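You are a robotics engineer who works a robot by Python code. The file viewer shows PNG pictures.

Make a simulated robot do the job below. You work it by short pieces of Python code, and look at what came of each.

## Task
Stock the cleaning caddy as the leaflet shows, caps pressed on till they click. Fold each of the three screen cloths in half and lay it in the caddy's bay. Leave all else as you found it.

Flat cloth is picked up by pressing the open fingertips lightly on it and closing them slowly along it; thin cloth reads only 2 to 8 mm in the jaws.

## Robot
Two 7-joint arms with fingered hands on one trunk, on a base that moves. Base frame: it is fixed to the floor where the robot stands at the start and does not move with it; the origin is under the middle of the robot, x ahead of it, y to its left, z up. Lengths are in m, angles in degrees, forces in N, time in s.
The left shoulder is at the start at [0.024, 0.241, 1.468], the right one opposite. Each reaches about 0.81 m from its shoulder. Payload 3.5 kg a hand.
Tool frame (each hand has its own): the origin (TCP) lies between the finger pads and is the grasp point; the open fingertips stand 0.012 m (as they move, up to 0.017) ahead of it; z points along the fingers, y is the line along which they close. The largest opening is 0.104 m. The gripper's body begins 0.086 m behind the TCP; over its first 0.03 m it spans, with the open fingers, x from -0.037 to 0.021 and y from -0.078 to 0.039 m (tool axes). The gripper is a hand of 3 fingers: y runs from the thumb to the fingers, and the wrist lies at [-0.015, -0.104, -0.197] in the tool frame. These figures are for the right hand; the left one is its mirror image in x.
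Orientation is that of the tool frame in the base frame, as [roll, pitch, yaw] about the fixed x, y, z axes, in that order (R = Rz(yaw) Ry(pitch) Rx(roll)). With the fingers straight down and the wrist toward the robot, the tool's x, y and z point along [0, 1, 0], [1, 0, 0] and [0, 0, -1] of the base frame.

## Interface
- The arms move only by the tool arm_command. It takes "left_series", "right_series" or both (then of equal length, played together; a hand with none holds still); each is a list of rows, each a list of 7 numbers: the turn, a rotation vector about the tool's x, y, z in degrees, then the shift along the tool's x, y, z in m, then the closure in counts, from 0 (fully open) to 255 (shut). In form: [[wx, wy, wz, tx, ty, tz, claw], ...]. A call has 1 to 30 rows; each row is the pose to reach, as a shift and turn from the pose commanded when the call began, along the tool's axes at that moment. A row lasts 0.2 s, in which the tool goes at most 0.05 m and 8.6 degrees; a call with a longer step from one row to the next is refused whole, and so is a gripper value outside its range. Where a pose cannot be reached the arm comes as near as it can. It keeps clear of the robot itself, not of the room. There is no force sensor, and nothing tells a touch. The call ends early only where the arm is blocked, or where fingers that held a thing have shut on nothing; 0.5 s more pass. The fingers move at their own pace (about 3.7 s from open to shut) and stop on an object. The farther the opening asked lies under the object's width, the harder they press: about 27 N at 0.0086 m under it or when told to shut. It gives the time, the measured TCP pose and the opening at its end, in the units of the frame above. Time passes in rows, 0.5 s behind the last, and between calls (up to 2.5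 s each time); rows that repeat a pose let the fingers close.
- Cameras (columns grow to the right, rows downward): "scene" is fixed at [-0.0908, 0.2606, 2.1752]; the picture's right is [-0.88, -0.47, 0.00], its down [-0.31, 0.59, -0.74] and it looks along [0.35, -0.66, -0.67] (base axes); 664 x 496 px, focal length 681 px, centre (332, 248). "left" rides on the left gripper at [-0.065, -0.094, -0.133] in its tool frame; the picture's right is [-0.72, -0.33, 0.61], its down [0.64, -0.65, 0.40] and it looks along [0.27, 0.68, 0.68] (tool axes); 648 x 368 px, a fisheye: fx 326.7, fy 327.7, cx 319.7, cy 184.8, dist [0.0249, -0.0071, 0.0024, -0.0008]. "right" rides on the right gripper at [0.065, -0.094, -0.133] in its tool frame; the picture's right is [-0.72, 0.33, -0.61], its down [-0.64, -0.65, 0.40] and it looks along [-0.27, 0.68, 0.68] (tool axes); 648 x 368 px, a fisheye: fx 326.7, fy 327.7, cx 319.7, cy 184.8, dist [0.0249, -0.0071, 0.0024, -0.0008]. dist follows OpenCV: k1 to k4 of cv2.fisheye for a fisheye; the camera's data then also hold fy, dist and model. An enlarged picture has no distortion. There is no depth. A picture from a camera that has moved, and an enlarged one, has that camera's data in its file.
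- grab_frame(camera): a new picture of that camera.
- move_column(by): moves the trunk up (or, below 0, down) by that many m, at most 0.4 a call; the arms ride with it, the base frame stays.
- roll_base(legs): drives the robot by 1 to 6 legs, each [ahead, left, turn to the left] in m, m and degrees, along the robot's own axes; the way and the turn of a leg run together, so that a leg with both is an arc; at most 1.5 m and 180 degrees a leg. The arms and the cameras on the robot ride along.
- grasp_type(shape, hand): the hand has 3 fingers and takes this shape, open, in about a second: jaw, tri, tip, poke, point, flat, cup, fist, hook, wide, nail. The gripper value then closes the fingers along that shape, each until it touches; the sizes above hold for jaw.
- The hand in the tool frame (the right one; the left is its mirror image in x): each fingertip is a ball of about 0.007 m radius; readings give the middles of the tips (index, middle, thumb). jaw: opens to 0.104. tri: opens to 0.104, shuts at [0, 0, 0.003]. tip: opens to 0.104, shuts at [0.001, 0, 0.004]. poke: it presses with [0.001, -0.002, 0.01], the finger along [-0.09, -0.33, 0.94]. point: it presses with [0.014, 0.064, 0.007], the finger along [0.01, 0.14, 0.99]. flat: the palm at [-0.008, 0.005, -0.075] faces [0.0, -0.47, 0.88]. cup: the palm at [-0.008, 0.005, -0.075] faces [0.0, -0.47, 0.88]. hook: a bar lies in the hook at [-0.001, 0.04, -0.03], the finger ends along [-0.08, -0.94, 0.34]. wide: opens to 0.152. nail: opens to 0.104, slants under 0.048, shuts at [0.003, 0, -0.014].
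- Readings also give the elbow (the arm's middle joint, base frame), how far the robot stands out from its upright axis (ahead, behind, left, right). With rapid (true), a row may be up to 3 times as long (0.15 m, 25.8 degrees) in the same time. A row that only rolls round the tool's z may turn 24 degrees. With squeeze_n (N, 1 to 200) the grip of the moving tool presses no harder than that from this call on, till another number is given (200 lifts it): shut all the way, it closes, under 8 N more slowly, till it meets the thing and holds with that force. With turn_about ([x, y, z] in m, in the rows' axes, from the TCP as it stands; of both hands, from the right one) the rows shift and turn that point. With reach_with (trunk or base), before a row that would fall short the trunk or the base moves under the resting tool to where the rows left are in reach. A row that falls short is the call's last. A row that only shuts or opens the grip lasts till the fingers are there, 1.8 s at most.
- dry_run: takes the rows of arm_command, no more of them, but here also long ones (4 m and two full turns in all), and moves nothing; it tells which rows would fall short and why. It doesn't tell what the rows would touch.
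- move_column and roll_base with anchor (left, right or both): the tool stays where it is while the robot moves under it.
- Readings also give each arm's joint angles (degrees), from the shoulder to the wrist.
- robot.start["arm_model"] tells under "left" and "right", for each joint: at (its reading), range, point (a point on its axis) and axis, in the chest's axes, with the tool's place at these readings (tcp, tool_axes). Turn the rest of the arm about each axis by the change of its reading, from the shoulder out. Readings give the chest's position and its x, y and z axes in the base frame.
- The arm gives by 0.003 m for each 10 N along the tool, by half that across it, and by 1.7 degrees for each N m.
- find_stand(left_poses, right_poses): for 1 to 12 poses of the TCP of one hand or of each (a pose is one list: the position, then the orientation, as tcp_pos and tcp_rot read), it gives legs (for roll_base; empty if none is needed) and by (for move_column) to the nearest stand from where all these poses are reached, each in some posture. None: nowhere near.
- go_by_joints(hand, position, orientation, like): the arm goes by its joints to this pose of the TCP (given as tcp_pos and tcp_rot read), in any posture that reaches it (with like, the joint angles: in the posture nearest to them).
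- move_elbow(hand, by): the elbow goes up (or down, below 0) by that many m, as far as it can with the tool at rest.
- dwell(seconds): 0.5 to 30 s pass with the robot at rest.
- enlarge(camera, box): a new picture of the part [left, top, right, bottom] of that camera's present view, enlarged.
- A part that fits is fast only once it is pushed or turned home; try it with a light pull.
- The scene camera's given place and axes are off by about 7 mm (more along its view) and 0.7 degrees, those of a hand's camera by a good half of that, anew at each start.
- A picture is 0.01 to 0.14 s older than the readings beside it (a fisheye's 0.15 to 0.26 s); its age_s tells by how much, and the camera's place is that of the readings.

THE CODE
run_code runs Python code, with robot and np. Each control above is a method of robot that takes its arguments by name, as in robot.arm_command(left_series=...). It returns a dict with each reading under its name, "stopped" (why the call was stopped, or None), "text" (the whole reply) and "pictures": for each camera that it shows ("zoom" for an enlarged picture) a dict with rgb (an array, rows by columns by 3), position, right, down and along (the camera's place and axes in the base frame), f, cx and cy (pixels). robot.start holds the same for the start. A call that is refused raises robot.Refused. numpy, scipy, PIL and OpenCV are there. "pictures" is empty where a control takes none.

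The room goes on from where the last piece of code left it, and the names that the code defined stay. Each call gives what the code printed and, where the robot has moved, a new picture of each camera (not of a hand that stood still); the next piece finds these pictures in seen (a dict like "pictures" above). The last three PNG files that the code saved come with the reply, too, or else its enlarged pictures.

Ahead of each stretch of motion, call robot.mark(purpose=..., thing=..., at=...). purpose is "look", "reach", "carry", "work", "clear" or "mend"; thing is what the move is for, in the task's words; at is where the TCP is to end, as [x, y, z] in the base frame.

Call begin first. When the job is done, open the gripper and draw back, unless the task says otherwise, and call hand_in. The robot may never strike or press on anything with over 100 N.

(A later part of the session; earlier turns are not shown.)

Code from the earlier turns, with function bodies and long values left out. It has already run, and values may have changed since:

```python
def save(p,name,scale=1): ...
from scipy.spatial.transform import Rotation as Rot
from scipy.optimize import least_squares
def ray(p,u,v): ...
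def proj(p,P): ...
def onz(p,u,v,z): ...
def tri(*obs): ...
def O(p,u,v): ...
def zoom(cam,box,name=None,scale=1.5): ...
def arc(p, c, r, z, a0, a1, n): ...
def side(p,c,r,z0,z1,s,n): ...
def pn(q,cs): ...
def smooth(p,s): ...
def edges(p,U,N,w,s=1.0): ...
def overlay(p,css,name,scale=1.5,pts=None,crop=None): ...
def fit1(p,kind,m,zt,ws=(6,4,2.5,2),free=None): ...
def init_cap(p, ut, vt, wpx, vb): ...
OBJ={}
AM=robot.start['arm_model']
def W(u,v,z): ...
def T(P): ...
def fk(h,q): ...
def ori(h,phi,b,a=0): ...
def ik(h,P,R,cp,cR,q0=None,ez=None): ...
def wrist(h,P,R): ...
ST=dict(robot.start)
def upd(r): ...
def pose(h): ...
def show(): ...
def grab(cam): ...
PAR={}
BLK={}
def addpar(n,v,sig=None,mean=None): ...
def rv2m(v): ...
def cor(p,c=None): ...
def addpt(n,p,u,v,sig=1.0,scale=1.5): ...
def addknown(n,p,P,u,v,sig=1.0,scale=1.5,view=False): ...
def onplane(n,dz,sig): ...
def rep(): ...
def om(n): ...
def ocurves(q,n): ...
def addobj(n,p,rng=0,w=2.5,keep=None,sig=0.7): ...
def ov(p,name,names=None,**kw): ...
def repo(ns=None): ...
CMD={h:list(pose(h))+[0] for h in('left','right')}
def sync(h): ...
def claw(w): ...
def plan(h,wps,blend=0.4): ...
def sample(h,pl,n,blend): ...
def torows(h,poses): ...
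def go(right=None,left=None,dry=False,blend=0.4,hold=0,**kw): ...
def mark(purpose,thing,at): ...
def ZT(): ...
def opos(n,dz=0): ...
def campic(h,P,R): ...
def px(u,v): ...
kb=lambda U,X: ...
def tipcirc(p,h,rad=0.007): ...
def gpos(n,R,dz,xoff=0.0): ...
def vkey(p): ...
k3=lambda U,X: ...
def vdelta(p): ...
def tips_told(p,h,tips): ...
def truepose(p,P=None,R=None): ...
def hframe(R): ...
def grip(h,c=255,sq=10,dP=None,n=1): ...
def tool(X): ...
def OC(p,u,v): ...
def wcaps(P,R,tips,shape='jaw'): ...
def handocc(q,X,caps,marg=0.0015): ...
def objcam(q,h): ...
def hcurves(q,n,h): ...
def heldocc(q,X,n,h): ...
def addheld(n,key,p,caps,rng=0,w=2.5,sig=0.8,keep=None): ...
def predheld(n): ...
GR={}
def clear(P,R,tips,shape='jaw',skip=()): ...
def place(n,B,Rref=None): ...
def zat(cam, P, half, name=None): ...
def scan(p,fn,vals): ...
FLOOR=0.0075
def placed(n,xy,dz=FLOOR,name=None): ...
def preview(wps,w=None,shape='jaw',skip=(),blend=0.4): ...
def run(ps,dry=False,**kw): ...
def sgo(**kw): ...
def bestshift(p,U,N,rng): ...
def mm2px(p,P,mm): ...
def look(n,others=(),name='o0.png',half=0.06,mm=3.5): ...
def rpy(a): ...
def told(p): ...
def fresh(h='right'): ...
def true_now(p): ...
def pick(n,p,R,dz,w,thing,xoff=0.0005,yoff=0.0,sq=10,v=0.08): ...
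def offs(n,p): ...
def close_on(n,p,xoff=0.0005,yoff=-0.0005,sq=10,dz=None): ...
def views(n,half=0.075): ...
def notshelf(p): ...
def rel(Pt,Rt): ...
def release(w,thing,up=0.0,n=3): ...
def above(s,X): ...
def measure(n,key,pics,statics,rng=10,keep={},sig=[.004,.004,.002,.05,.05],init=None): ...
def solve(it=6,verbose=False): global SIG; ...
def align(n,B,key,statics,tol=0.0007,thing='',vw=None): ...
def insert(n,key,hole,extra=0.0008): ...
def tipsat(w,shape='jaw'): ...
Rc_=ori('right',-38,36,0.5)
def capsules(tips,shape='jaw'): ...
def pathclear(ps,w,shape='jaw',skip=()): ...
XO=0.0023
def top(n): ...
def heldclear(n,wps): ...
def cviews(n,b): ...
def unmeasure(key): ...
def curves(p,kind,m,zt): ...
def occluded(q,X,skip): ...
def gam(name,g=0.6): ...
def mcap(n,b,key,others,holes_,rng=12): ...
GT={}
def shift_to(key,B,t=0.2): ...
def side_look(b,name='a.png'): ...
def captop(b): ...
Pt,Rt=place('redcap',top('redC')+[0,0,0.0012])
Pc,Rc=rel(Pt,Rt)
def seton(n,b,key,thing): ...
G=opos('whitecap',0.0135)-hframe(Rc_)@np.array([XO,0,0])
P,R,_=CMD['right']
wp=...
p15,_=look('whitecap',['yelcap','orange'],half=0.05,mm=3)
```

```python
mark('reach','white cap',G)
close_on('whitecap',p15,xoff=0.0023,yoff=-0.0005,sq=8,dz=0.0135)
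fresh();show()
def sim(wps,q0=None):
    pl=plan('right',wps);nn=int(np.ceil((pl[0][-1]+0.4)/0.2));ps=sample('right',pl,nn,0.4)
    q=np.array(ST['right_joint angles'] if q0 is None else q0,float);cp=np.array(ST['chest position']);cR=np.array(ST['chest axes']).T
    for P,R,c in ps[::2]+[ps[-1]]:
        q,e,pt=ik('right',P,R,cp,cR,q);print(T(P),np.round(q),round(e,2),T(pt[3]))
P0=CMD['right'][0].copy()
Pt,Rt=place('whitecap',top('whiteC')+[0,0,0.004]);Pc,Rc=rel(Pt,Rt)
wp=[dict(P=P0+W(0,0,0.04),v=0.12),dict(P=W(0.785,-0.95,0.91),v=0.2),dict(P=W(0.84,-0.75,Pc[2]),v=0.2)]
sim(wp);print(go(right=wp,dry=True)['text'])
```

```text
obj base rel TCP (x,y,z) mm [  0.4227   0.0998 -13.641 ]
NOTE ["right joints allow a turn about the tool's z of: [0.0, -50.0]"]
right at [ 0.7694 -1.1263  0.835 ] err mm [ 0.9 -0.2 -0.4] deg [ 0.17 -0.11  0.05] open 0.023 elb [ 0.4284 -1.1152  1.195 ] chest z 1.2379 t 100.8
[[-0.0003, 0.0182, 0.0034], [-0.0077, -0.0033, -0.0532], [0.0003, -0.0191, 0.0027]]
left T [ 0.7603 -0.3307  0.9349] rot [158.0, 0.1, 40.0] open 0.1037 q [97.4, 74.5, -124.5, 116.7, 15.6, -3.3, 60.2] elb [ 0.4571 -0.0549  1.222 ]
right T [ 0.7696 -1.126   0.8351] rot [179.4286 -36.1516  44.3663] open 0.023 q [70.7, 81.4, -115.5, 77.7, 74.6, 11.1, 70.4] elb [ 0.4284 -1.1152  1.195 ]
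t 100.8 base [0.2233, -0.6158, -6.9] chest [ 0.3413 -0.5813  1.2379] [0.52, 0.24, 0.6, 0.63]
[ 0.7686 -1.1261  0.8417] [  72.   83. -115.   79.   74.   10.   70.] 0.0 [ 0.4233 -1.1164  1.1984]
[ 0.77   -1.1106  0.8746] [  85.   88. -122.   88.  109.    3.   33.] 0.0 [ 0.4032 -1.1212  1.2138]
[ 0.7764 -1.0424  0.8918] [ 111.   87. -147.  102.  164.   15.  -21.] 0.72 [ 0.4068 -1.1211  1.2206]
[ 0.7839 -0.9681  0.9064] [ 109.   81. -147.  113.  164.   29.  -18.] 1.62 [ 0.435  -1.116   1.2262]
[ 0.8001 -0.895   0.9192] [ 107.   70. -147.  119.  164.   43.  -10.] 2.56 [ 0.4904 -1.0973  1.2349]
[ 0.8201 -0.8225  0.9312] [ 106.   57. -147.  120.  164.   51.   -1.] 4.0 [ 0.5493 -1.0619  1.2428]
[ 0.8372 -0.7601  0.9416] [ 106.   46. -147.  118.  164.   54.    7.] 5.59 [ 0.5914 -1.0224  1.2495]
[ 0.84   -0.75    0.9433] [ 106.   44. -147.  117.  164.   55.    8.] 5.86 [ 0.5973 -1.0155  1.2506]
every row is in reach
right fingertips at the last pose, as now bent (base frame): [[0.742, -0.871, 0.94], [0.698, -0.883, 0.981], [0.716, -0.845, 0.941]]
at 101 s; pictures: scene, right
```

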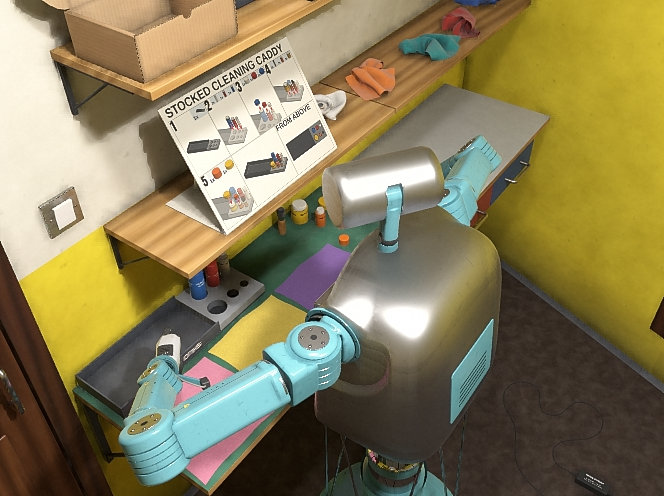

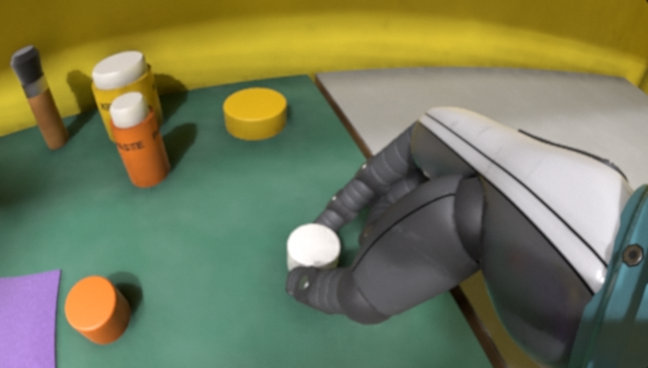

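```python
def ikz(h,P,R,ez,q0):
    cp=np.array(ST['chest position']);cR=np.array(ST['chest axes']).T;lo,hi=np.array(AM[h]['range']).T
    def f(q):
        p,r,pts=fk(h,q);return np.r_[(cp+cR@p-P)*100,Rot.from_matrix((cR@r).T@R).as_rotvec()*20,((cp+cR@pts[3])[2]-ez)*30,(q-q0)*0.0001]
    s=least_squares(f,np.clip(q0,lo+1,hi-1),bounds=(lo,hi));return s.x,np.linalg.norm(s.fun[:7]),cp+cR@fk(h,s.x)[2][3]
for dz in(0,0.012,0.04):
    q=np.array(ST['right_joint angles'],float);print(dz)
    for ez in np.arange(1.195,1.0,-0.024):
        q,e,el=ikz('right',CMD['right'][0]+[0,0,dz],CMD['right'][1],ez,q);print('  ',np.round(q),round(e,2),T(el))
```

```text
0
   [  70.   82. -115.   78.   75.   11.   69.] 0.0 [ 0.427  -1.1152  1.195 ]
   [ 19.  81. -54.  78.  25.   4. 111.] 0.0 [ 0.4023 -1.115   1.171 ]
   [  2.  77. -31.  78. -43.   6. 172.] 0.21 [ 0.3882 -1.1117  1.1523]
   [ -2.  75. -24.  76. -46.   8. 172.] 0.75 [ 0.383  -1.1088  1.1416]
   [ -5.  72. -18.  75. -49.  10. 172.] 1.28 [ 0.3777 -1.1049  1.1296]
   [ -6.  68. -13.  74. -53.  14. 172.] 1.78 [ 0.3724 -1.0995  1.1158]
   [ -7.  64.  -7.  72. -59.  18. 172.] 2.26 [ 0.3674 -1.0917  1.0991]
   [ -7.  58.   1.  70. -67.  24. 172.] 2.69 [ 0.3632 -1.0784  1.0754]
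   [  19.   19.   53.   77. -138.   71.  172.] 1.08 [ 0.4448 -0.9383  0.9679]
0.012
   [ 55.  84. -95.  80.  65.   7.  77.] 0.0 [ 0.4132 -1.1177  1.195 ]
   [  5.  81. -36.  80. -32.   4. 165.] 0.0 [ 0.3917 -1.1162  1.171 ]
   [ -2.  78. -27.  79. -42.   6. 172.] 0.51 [ 0.3856 -1.1141  1.1601]
   [ -5.  76. -21.  78. -45.   8. 172.] 1.06 [ 0.3804 -1.1114  1.1494]
   [ -7.  73. -16.  77. -48.  11. 172.] 1.59 [ 0.3751 -1.1078  1.1374]
   [ -9.  70. -11.  75. -52.  14. 172.] 2.1 [ 0.3699 -1.1028  1.1236]
   [ -9.  66.  -5.  74. -57.  18. 172.] 2.59 [ 0.3648 -1.0957  1.1071]
   [ -8.  60.   2.  72. -65.  24. 172.] 3.03 [ 0.3605 -1.0839  1.0846]
   [  41.    8.   80.   80. -164.   85.  150.] 0.13 [ 0.5407 -0.8901  0.9987]
0.04
   [ -2.  86. -30.  85. -35.   3. 172.] 0.08 [ 0.3896 -1.1209  1.1972]
   [ -9.  84. -21.  84. -37.   5. 172.] 0.65 [ 0.3846 -1.12    1.188 ]
   [-13.  82. -15.  83. -40.   6. 172.] 1.21 [ 0.3796 -1.1185  1.1781]
   [-14.  79. -11.  81. -42.   8. 172.] 1.76 [ 0.3744 -1.1164  1.1673]
   [-15.  76.  -8.  80. -45.  11. 172.] 2.3 [ 0.3693 -1.1135  1.1553]
   [-15.  73.  -4.  79. -49.  14. 172.] 2.82 [ 0.3641 -1.1094  1.1417]
   [-15.  69.  -1.  77. -54.  17. 172.] 3.32 [ 0.3592 -1.1036  1.1258]
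   [-13.  64.   4.  75. -60.  22. 172.] 3.79 [ 0.3548 -1.0947  1.1055]
   [  41.    8.   77.   85. -164.   89.  154.] 0.09 [ 0.5424 -0.8908  1.0001]
at 101 s; pictures: none, as the robot has not moved
```

```python
cp=np.array(ST['chest position']);cR=np.array(ST['chest axes']).T
def jsim(qa,qb,h='right'):
    for t in np.linspace(0,1,9):
        p,r,pt=fk(h,qa*(1-t)+qb*t);print(T(cp+cR@p),'z',T(cR@r[:,2]),'wrist',T(cp+cR@pt[5]),'elb',T(cp+cR@pt[3]))
R_=CMD['right'][1]
qa,e,el=ikz('right',CMD['right'][0]+[0,0,0.07],R_,1.2,np.array([30,80,-60,90,60,-5,70.]));print(np.round(qa),e)
for Pv in(W(0.79,-0.80,0.94),):
    qb,e,el=ikz('right',Pv,R_,1.02,np.array([20,35,-30,120,0,-80,100.]));print(np.round(qb),e,T(el))
    jsim(qa,qb)
    print();jsim(np.array([85,88,-122,88,109,3,33.]),qb)
```

```text
[ 119.   93. -147.   89.  104.   -6.   34.] 0.388078954632912
[ 16.  45. -27. 129.  10. -74.  98.] 9.806010876582469e-07 [ 0.4319 -1.0233  1.02  ]
[ 0.7679 -1.126   0.9059] z [ 0.3684  0.4577 -0.8092] wrist [ 0.6055 -1.1615  1.0557] elb [ 0.3769 -1.1233  1.2126]
[ 0.78   -1.0565  0.9063] z [ 0.1777  0.4769 -0.8609] wrist [ 0.6452 -1.1161  1.0746] elb [ 0.4079 -1.1211  1.223 ]
[ 0.7826 -0.9849  0.897 ] z [ 0.0124  0.4471 -0.8945] wrist [ 0.6761 -1.057   1.0801] elb [ 0.4401 -1.1145  1.2192]
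[ 0.7795 -0.9155  0.8862] z [-0.0927  0.3988 -0.9124] wrist [ 0.693  -0.9921  1.0778] elb [ 0.4684 -1.1042  1.2017]
[ 0.7754 -0.8517  0.8807] z [-0.1237  0.3684 -0.9215] wrist [ 0.6951 -0.9302  1.0743] elb [ 0.4882 -1.091   1.1727]
[ 0.7741 -0.7987  0.8851] z [-0.0838  0.3792 -0.9216] wrist [ 0.6856 -0.8792  1.0741] elb [ 0.4959 -1.0757  1.1356]
[ 0.7782 -0.7653  0.9   ] z [ 0.0179  0.4263 -0.9045] wrist [ 0.6692 -0.8451  1.0784] elb [ 0.4893 -1.0589  1.0946]
[ 0.7862 -0.7629  0.9211] z [ 0.1734  0.4727 -0.8641] wrist [ 0.6498 -0.8308  1.0848] elb [ 0.4678 -1.0414  1.0546]
[ 0.79 -0.8   0.94] z [ 0.3675  0.4588 -0.8091] wrist [ 0.6278 -0.8359  1.0898] elb [ 0.4319 -1.0233  1.02  ]

[ 0.7679 -1.1137  0.8748] z [ 0.3675  0.4558 -0.8108] wrist [ 0.606  -1.1485  1.0252] elb [ 0.4013 -1.1214  1.2143]
[ 0.7748 -1.0149  0.8627] z [ 0.1619  0.5593 -0.8131] wrist [ 0.6427 -1.092   1.026 ] elb [ 0.4284 -1.116   1.2045]
[ 0.7662 -0.9302  0.8528] z [-0.0206  0.5824 -0.8128] wrist [ 0.6664 -1.0314  1.0256] elb [ 0.4512 -1.1078  1.1874]
[ 0.7539 -0.8621  0.8481] z [-0.1399  0.5573 -0.8185] wrist [ 0.6775 -0.9721  1.0273] elb [ 0.4679 -1.0973  1.1643]
[ 0.7467 -0.8099  0.8507] z [-0.1782  0.5221 -0.8341] wrist [ 0.6781 -0.9194  1.0334] elb [ 0.4774 -1.0848  1.1368]
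[ 0.7491 -0.7737  0.8621] z [-0.1349  0.5034 -0.8535] wrist [ 0.6712 -0.8775  1.0444] elb [ 0.4786 -1.0709  1.1067]
[ 0.7609 -0.7564  0.8826] z [-0.0188  0.5048 -0.8631] wrist [ 0.6595 -0.8492  1.0591] elb [ 0.4714 -1.0558  1.076 ]
[ 0.7776 -0.7635  0.91  ] z [ 0.1561  0.5038 -0.8497] wrist [ 0.6449 -0.8356  1.0751] elb [ 0.4557 -1.0399  1.0464]
[ 0.79 -0.8   0.94] z [ 0.3675  0.4588 -0.8091] wrist [ 0.6278 -0.8359  1.0898] elb [ 0.4319 -1.0233  1.02  ]
at 101 s; pictures: none, as the robot has not moved
```

```python
P0=CMD['right'][0].copy()
wp=[dict(P=P0+W(0,0.005,0.04),v=0.12),dict(P=W(0.78,-1.0,0.925),v=0.18)]
preview(wp,0.025,'tip');heldclear('whitecap',wp)
mark('carry','white cap',top('whiteC'))
sgo(right=wp);print(ST['right_joint angles'])
```

```text
clearances {'table': 4.7}
held clearances {}
NOTE ["right joints allow a turn about the tool's z of: [140.0, -10.0]"]
right at [ 0.7803 -0.9997  0.9245] err mm [ 0.3  0.3 -0.5] deg [ 0.04 -0.11  0.09] open 0.0224 elb [ 0.3941 -1.1231  1.219 ] chest z 1.2374 t 104.8
[11.2, 89.8, -38.0, 113.0, 16.7, -24.9, 125.2]
at 105 s; pictures: scene, right
```

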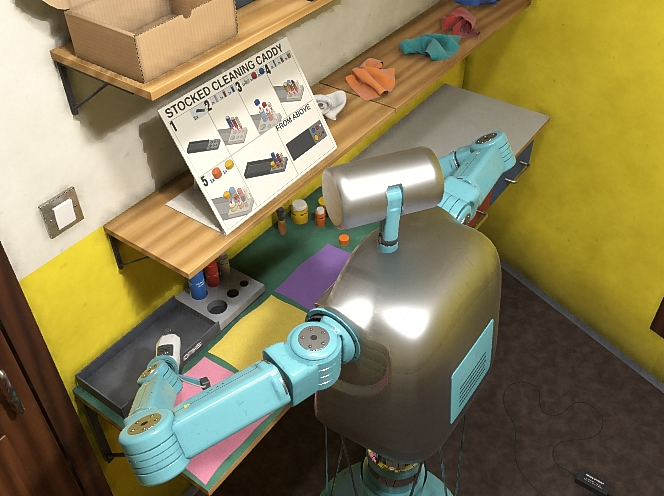

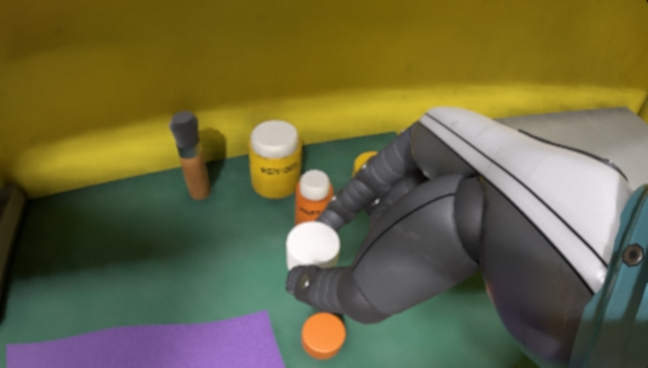

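```python
r=upd(robot.move_elbow(hand='right',by=-0.22));print(ST['right_joint angles'],T(ST['right_elbow']))
fresh();print('err',T(pose('right')[0]-CMD['right'][0])*1000)
GT.pop('whitecap',None)
assert ST['right_elbow'][2]<1.06
# expected lean toward the thumb after the pinch
g0,g1=GR['whitecap'];g1=g1+np.array([0,-1,0])*np.radians(2.5);GR['whitecap']=(g0,g1/np.linalg.norm(g1))
Pt,Rt=place('whitecap',top('whiteC')+[0,0,0.004]);Pc,Rc=rel(Pt,Rt)
wp=[dict(P=W(0.83,-0.80,Pc[2]+0.003),R=Rc,v=0.22),dict(P=Pc+W(-0.016,-0.016,0.003),v=0.18),dict(P=Pc,v=0.07)]
preview(wp,0.025,'tip');heldclear('whitecap',wp)
mark('carry','white cap',Pt-[0,0,0.016])
sgo(right=wp)
vs=mcap('whitecap','whiteC','h_wc1',[],['horange','hbrush'],rng=16)
```

```text
[-5.9, 38.4, 21.0, 112.9, 42.7, -58.5, 49.9] [ 0.3479 -1.0165  1.004 ]
err [ 0.3391 -0.2966  0.127 ]
clearances {'shelf': 25.4, 'whiteC': 9.1, 'wall': 19.6, 'redcapC': 17.1, 'redC': 24.0}
held clearances {'whiteC': 3.9, 'redC': 17.4, 'redcapC': 17.4}
NOTE ["right joints allow a turn about the tool's z of: [100.0, -70.0]"]
right at [ 0.9384 -0.6776  0.9429] err mm [ 0.2 -0.1  0. ] deg [-0.01 -0.2   0.09] open 0.0227 elb [ 0.5613 -0.8683  1.009 ] chest z 1.237 t 110.4
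[('right', ([0.0, 0.0], 54)), ('hwhite', ([0.0, 0.0], 12)), ('left', ([0.0, 0.0], 41)), ('whiteC', ([0.0, 0.0], 37))]
base [ 0.9398 -0.6739  0.9318] above table 0.1098 tilt(axis lean u,v deg) [ 1.5622 -1.1248] sig [0.3966 0.3751 0.4249] [0.3906 0.5717]
off from neck top mm [0.7467 1.4258 6.2994] above shoulder 18.29 view [ 0.6331  0.4424 -0.6738]
at 110 s; pictures: scene, right, m.png
```

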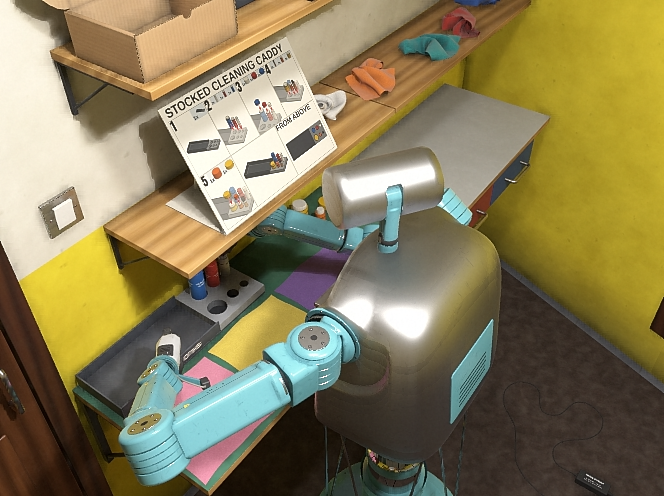

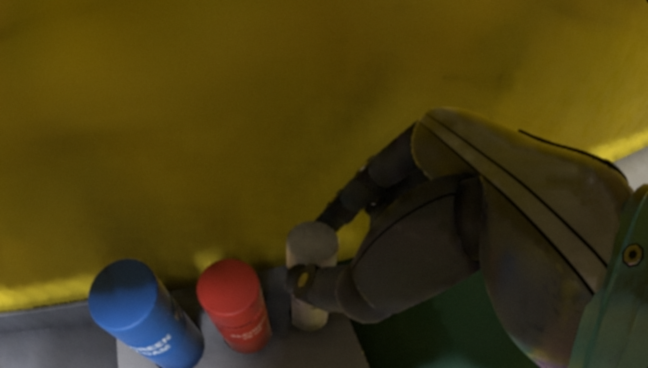

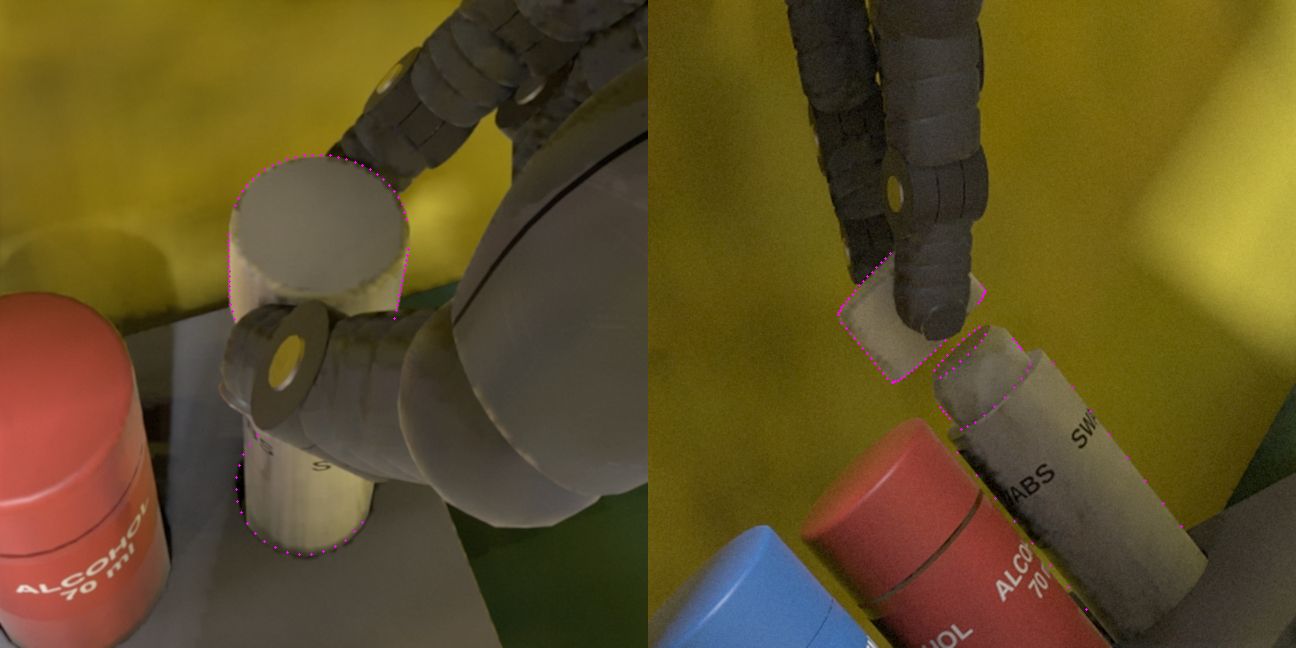

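```python
def seton(n,b,key,thing):
    P,R,c=CMD['right'];d=opos(b,FLOOR+om(b)[3]+0.0005)-PAR[key][:3];up=PAR[key][2]-top(b)[2]
    mark('carry',thing,P+d)
    go(right=[dict(P=P+[d[0],d[1],-max(up-0.002,0.0005)],t=0.3),dict(P=P+d,v=0.025)],blend=0.2)
    l=side_look(b)
    OBJ[n+'C']=dict(kind='cap',dz=FLOOR+om(b)[3]+0.0012);m=PAR['o_'+n].copy();m[:2]=PAR['o_'+b][:2];addpar('o_'+n+'C',m,[.001,.001,.0002,.0002])
seton('whitecap','whiteC','h_wc1','white cap')
```

```text
NOTE ["right joints allow a turn about the tool's z of: [100.0, -70.0]"]
right at [ 0.9378 -0.6787  0.926 ] err mm [0.3 0.2 0.9] deg [-0.01 -0.2   0.09] open 0.023 elb [ 0.5552 -0.8682  1.004 ] chest z 1.2371 t 111.8
at 112 s; pictures: scene, right, a.png
```

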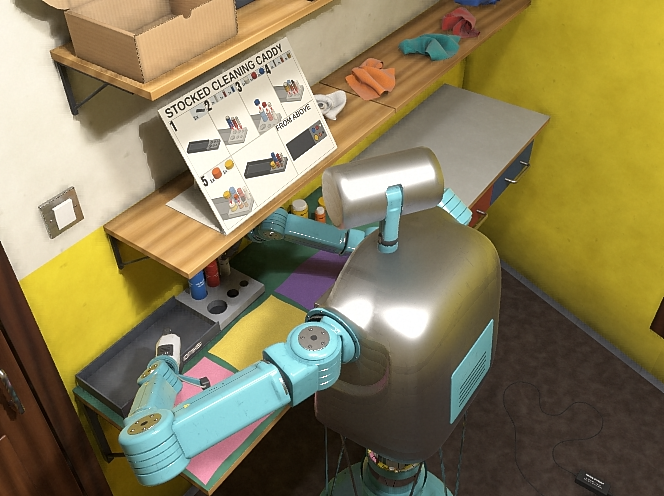

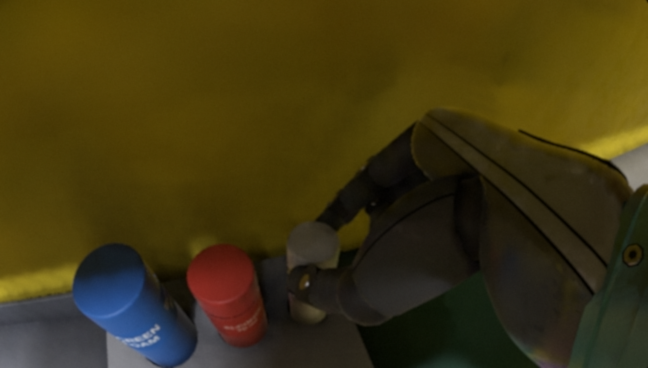

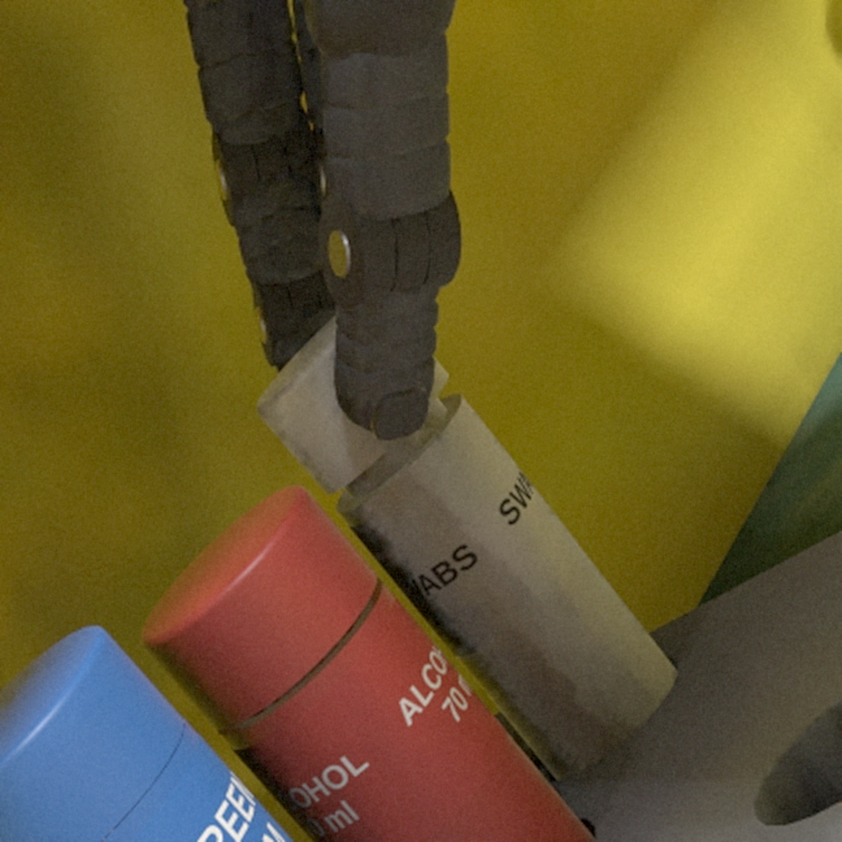

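```python
release(0.036,'white cap',0.0015,n=2)
Hf=hframe(Rc_)
def pb(b,R): return captop(b)+hframe(R)@np.array([-0.0035,0.001,0.0105])
PW=pb('whiteC',Rc_)
mark('work','white cap',PW)
wp=[dict(P=PW+[0,0,0.008],R=Rc_,v=0.06)]
go(right=wp,blend=0.2)
grip('right',255,27)
l=side_look('whiteC','b.png')
r=zat('right',captop('whiteC'),0.045,'c.png');gam('c.png')
```

```text
NOTE ["right joints allow a turn about the tool's z of: [100.0, -70.0]"]
right at [ 0.9373 -0.6788  0.9262] err mm [-0.2  0.1 -0.4] deg [ 0.01 -0.01  0.11] open 0.0338 elb [ 0.5552 -0.8682  1.004 ] chest z 1.237 t 112.9
NOTE ["right joints allow a turn about the tool's z of: [110.0, -70.0]"]
right at [ 0.9375 -0.6789  0.9495] err mm [-0.2 -0.2 -0.5] deg [0.01 0.01 0.05] open 0.037 elb [ 0.5603 -0.8685  1.007 ] chest z 1.237 t 114.0
NOTE ["right joints allow a turn about the tool's z of: [110.0, -70.0]"]
right at [ 0.9377 -0.679   0.9493] err mm [ 0.  -0.3 -0.7] deg [0.06 0.07 0.01] open 0.0 elb [ 0.5603 -0.8685  1.008 ] chest z 1.237 t 116.2
at 116 s; pictures: scene, right, b.png, c.png
```

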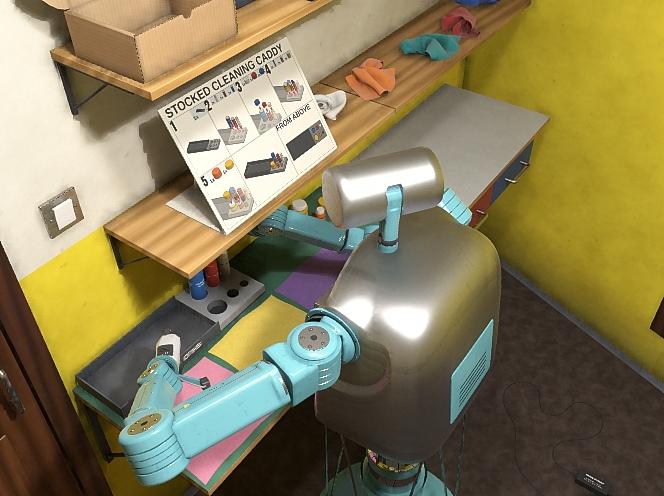

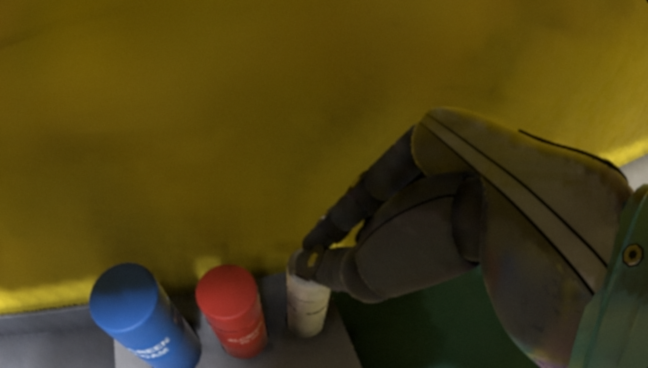

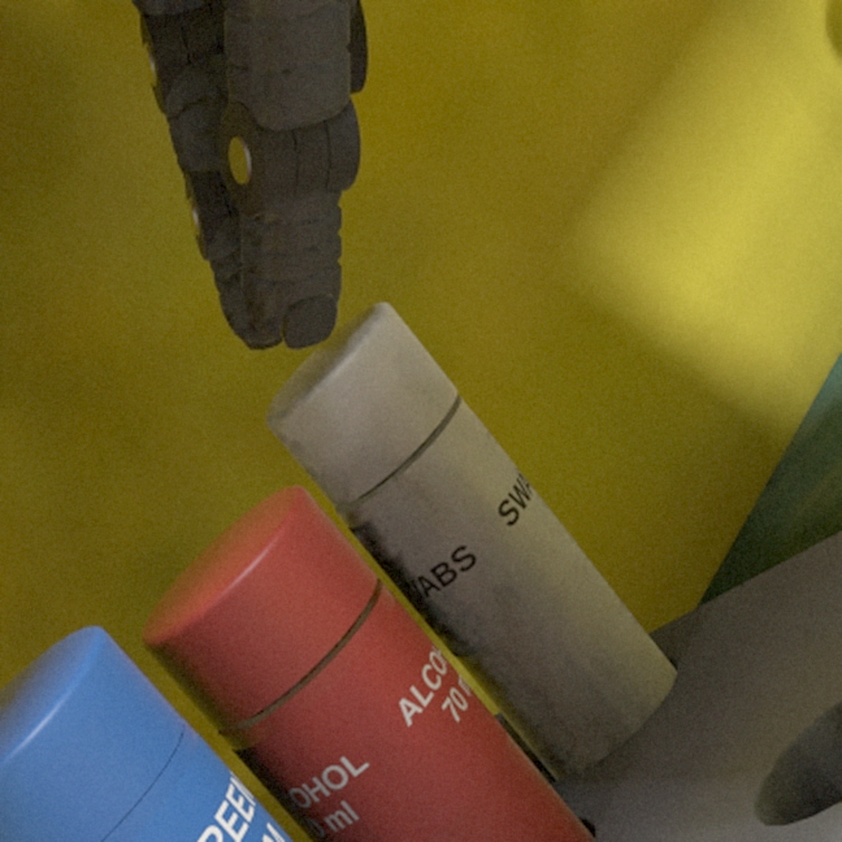

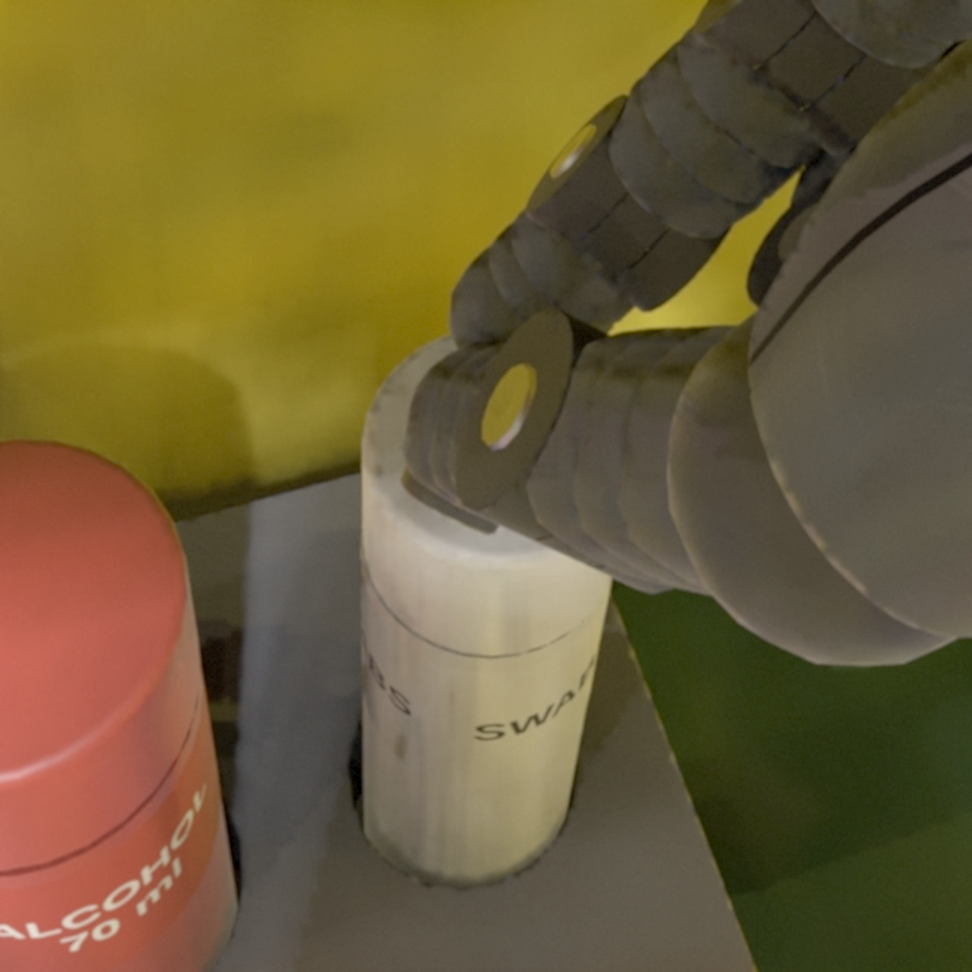

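```python
def press(b,thing,depth=0.011,R=None):
    R=CMD['right'][1] if R is None else R;Pp=pb(b,R);Hf=hframe(R)
    mark('work',thing,Pp-[0,0,0.001])
    go(right=[dict(P=Pp+[0,0,0.002],v=0.03),dict(P=Pp+Hf@np.array([-0.0006,0,-depth]),v=0.02)],blend=0.2)
    print(ST['right_fingertips']);return side_look(b,'b.png')
l=press('whiteC','white cap')
```

```text
NOTE ["right joints allow a turn about the tool's z of: [110.0, -150.0]"]
right at [ 0.9372 -0.6783  0.9423] err mm [-0.1  1.  11.3] deg [ 0.61 -0.85  0.21] open 0.0 elb [ 0.5552 -0.8682  1.004 ] chest z 1.2372 t 117.8
[[0.0019, 0.0026, 0.0038], [-0.0072, -0.0029, -0.0578], [0.0017, -0.0056, 0.0021]]
at 118 s; pictures: scene, right, b.png
```

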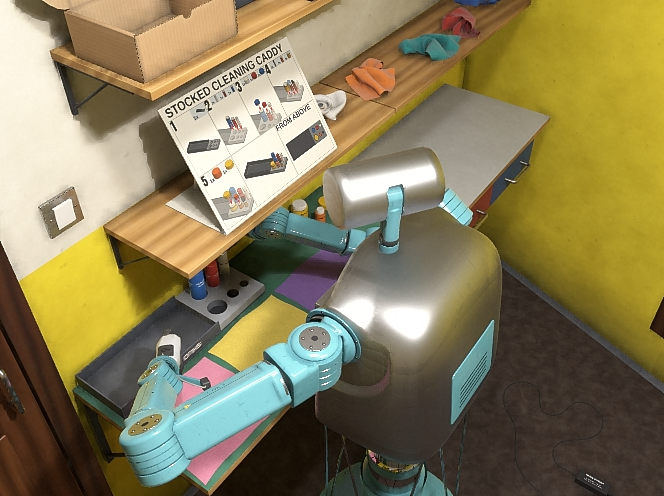

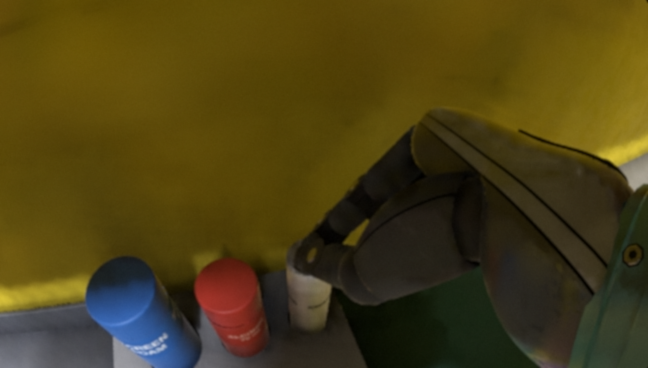

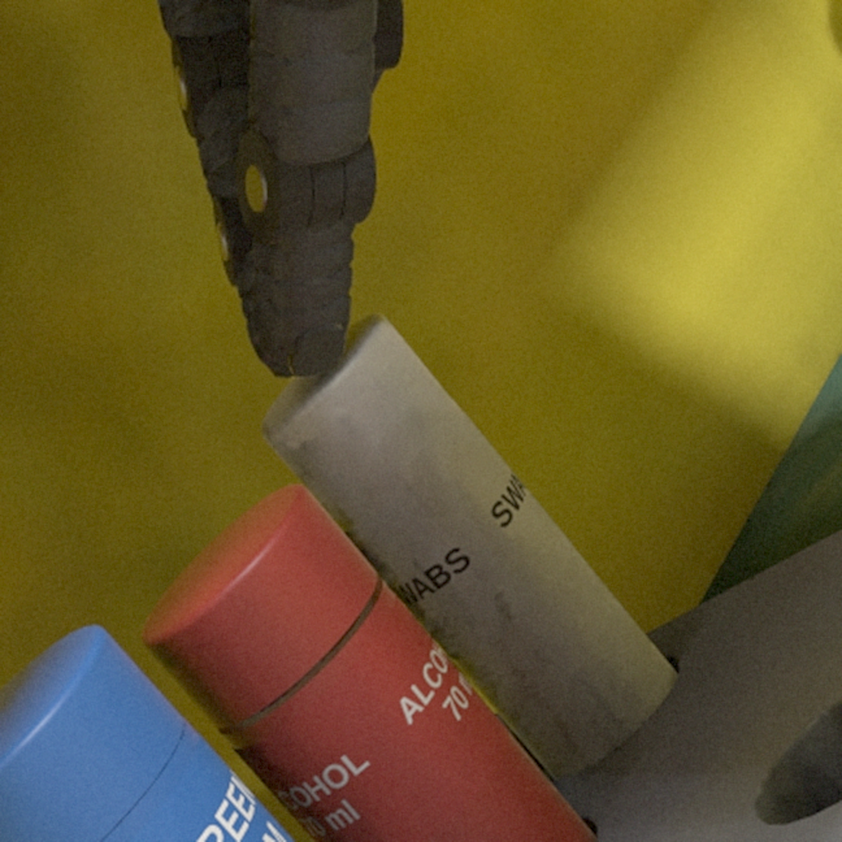

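```python
PR=pb('redC',Rc_)
wp=[dict(P=PW+[0,0,0.008],v=0.06),dict(P=PR+[0,0,0.012],v=0.12),dict(P=PR+[0,0,0.006],v=0.05)]
preview(wp,0.0,'tip',skip=['whitecapC','whiteC']);print(clear(PR,Rc_,tipsat(0,'tip'),'tip',skip=['redcapC','redC']))
mark('work','red cap',PR)
go(right=wp,blend=0.2)
l=side_look('whiteC','a.png')
l=press('redC','red cap')
```

```text
clearances {'wall': 29.0, 'redC': 11.0, 'redcapC': 3.6, 'shelf': 25.9, 'blueC': 26.6, 'bluecapC': 22.9}
{'wall': 29.3, 'blueC': 24.9, 'whiteC': 24.9, 'bluecapC': 22.9, 'whitecapC': 17.2, 'shelf': np.float64(38.5)}
NOTE ["right joints allow a turn about the tool's z of: [100.0, -150.0]"]
right at [ 0.937  -0.6299  0.9429] err mm [-0.4  0.2 -0. ] deg [0.06 0.07 0.01] open 0.0008 elb [ 0.573  -0.8435  1.016 ] chest z 1.2376 t 119.5
NOTE ["right joints allow a turn about the tool's z of: [90.0, -150.0]"]
right at [ 0.9376 -0.6301  0.9371] err mm [ 0.6  0.4 11.2] deg [ 0.69 -0.91  0.21] open 0.0003 elb [ 0.5691 -0.845   1.013 ] chest z 1.2378 t 121.1
[[0.003, 0.0004, 0.0026], [-0.0086, -0.0037, -0.0507], [0.0032, -0.0082, 0.0015]]
at 121 s; pictures: scene, right, a.png, b.png
```

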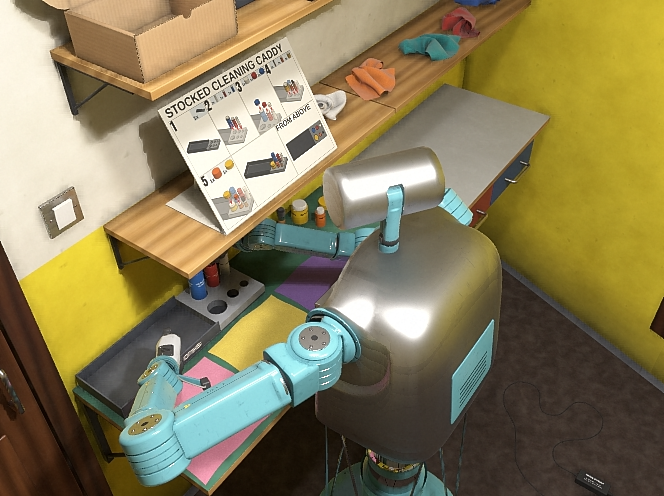

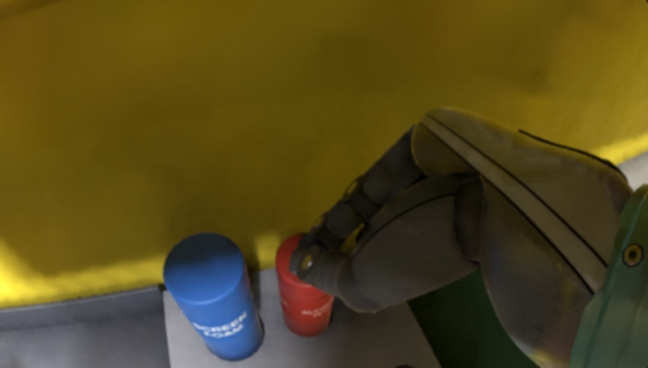

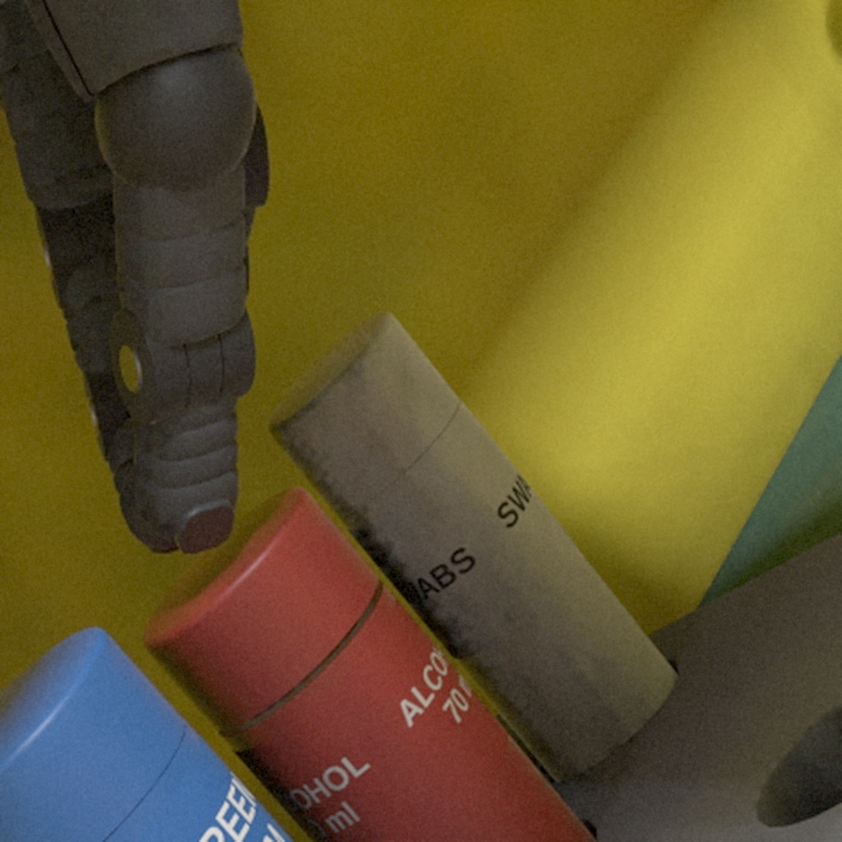

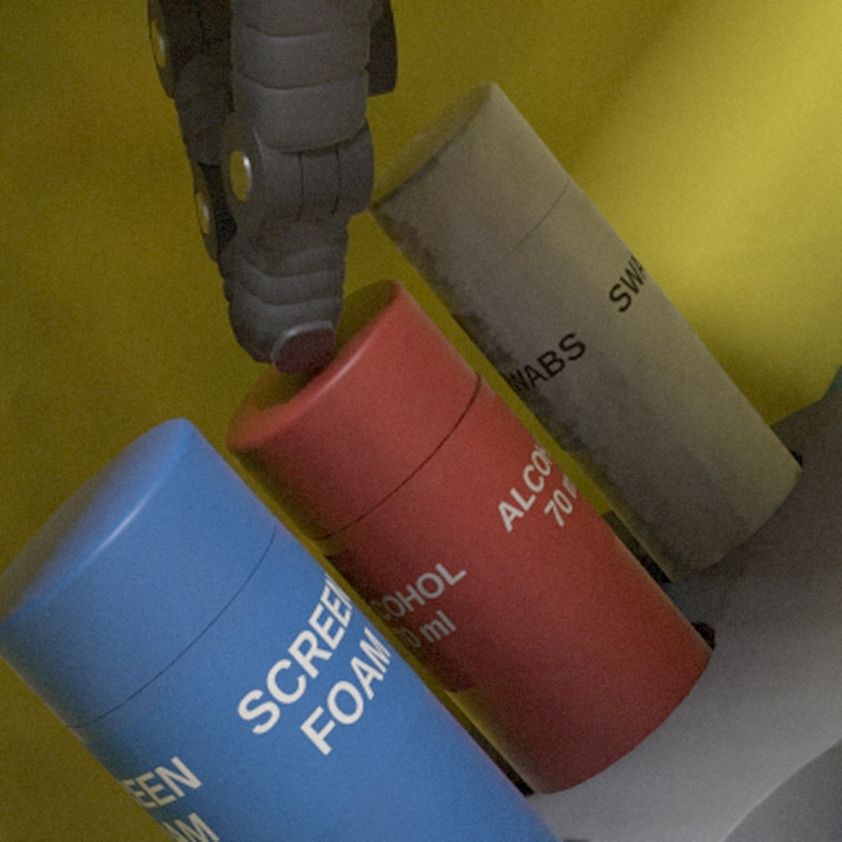

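```python
mark('clear','red cap',PR+[0,0,0.012])
go(right=[dict(P=PR+[0,0,0.012],v=0.06)],blend=0.2)
l=side_look('redC','a.png');print(ST['right_joint angles'])
for n in('red','white'):
    OBJ[n+'capC']['dz']=FLOOR+om(n+'C')[3]
    for key in [k_ for k_ in BLK if k_[0]=='ob' and k_[1]==n+'C']: del BLK[key]
GH=dict(yellow=0.038,orange=0.037,brush=0.058)
import copy
for phi in(-38,-50,-62):
    R=ori('right',phi,36,0.5);print('phi',phi)
    for n in GH: print('  pick',n,clear(opos(n,GH[n]),R,tipsat(2*om(n)[2]+0.016,'tip'),'tip',skip=[n]))
    tmp=[]
    for n in GH:
        print('  place',n,clear(opos('h'+n,FLOOR+GH[n]),R,tipsat(2*om(n)[2]+0.01,'tip'),'tip'))
        OBJ['t'+n]=dict(kind=OBJ[n]['kind'],dz=FLOOR);m=PAR['o_'+n].copy();m[:2]=opos('h'+n)[:2];PAR['o_t'+n]=m;tmp.append('t'+n)
    for n in('yellow','orange'):
        print('  cap',n,clear(opos('h'+n,FLOOR+om(n)[3]+0.0135),R,tipsat(2*om(n)[2]+0.009,'tip'),'tip',skip=['t'+n]),'press',clear(opos('h'+n,FLOOR+om(n)[3]+0.0285),R,tipsat(0,'tip'),'tip',skip=['t'+n]))
    for t in tmp: del OBJ[t],PAR['o_'+t]
```

```text
NOTE ["right joints allow a turn about the tool's z of: [100.0, -150.0]"]
right at [ 0.9371 -0.6306  0.9489] err mm [-0.3 -0.5 -0. ] deg [0.14 0.01 0.01] open 0.0 elb [ 0.574  -0.8433  1.017 ] chest z 1.2376 t 122.4
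[45.3, 8.3, -40.7, 87.5, -1.5, -74.6, 92.6]
phi -38
  pick yellow {'wall': 4.4, 'table': 26.2, 'orange': 9.2}
  pick orange {'table': 25.3, 'yellow': 19.9}
  pick brush {'wall': 11.1, 'yellow': 13.7}
  place yellow {'table': 33.7, 'block': 2.7, 'blueC': 13.6, 'redC': 20.5, 'bluecapC': 13.6, 'redcapC': 20.4}
  place orange {'table': 32.8, 'block': 1.8, 'redC': 25.0, 'whiteC': 28.3, 'redcapC': 25.0, 'whitecapC': 28.4, 'tyellow': 12.8}
  place brush {'block': 22.9, 'whiteC': 30.8, 'whitecapC': 30.9, 'torange': 11.0}
  cap yellow {'block': 29.1, 'blueC': 13.8, 'redC': 24.6, 'bluecapC': 13.8, 'redcapC': 20.8, 'torange': 18.6, 'tbrush': 30.8} press {'blueC': 35.6, 'bluecapC': 35.6, 'redcapC': 38.6, 'torange': 33.5, 'tbrush': 36.1}
  cap orange {'block': 27.3, 'redC': 25.3, 'whiteC': 30.1, 'redcapC': 25.2, 'whitecapC': 28.8, 'tyellow': 14.7, 'tbrush': -10.5} press {'redC': 39.1, 'redcapC': 39.0, 'tyellow': 26.4, 'tbrush': -1.3}
phi -50
  pick yellow {'wall': 9.9, 'table': 26.2, 'orange': 15.6, 'brush': 33.4}
  pick orange {'table': 25.3, 'yelcap': 38.0, 'yellow': 26.2}
  pick brush {'wall': 14.5, 'yellow': 12.4}
  place yellow {'table': 33.7, 'block': 2.7, 'blueC': 20.6, 'redC': 28.3, 'bluecapC': 20.6, 'redcapC': 28.2}
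  place orange {'table': 32.8, 'block': 1.8, 'redC': 29.9, 'whiteC': 36.2, 'redcapC': 29.8, 'whitecapC': 36.3, 'tyellow': 7.4}
  place brush {'block': 22.9, 'whiteC': 34.5, 'whitecapC': 34.7, 'torange': 6.5}
  cap yellow {'block': 29.1, 'blueC': 20.7, 'redC': 29.7, 'bluecapC': 20.7, 'redcapC': 28.5, 'torange': 18.1, 'tbrush': 33.3} press {'blueC': 36.1, 'bluecapC': 36.1, 'torange': 33.4, 'tbrush': 35.8}
  cap orange {'block': 27.3, 'redC': 30.0, 'whiteC': 37.3, 'redcapC': 30.0, 'whitecapC': 36.6, 'tyellow': 9.9, 'tbrush': -10.5} press {'redC': 39.7, 'redcapC': 39.6, 'tyellow': 25.5, 'tbrush': -0.6}
phi -62
  pick yellow {'wall': 16.6, 'table': 26.2, 'orange': 16.5, 'brush': 25.8}
  pick orange {'table': 25.3, 'yelcap': 36.0, 'yellow': 32.7}
  pick brush {'wall': 18.7, 'yellow': 13.5}
  place yellow {'table': 33.7, 'block': 2.7, 'blueC': 28.4, 'redC': 34.1, 'bluecapC': 28.4, 'redcapC': 34.0}
  place orange {'table': 32.8, 'block': 1.8, 'redC': 35.4, 'redcapC': 35.3, 'tyellow': 2.9}
  place brush {'block': 22.9, 'whiteC': 39.0, 'whitecapC': 39.1, 'torange': 2.9}
  cap yellow {'block': 29.1, 'blueC': 28.4, 'redC': 34.5, 'bluecapC': 28.4, 'redcapC': 34.4, 'torange': 12.6, 'tbrush': 32.6} press {'blueC': 36.9, 'bluecapC': 36.9, 'torange': 34.0, 'tbrush': 38.6}
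  cap orange {'block': 27.3, 'redC': 35.4, 'redcapC': 35.4, 'tyellow': 6.2, 'tbrush': -10.5} press {'tyellow': 24.8, 'tbrush': -0.0}
at 122 s; pictures: scene, right, a.png
```

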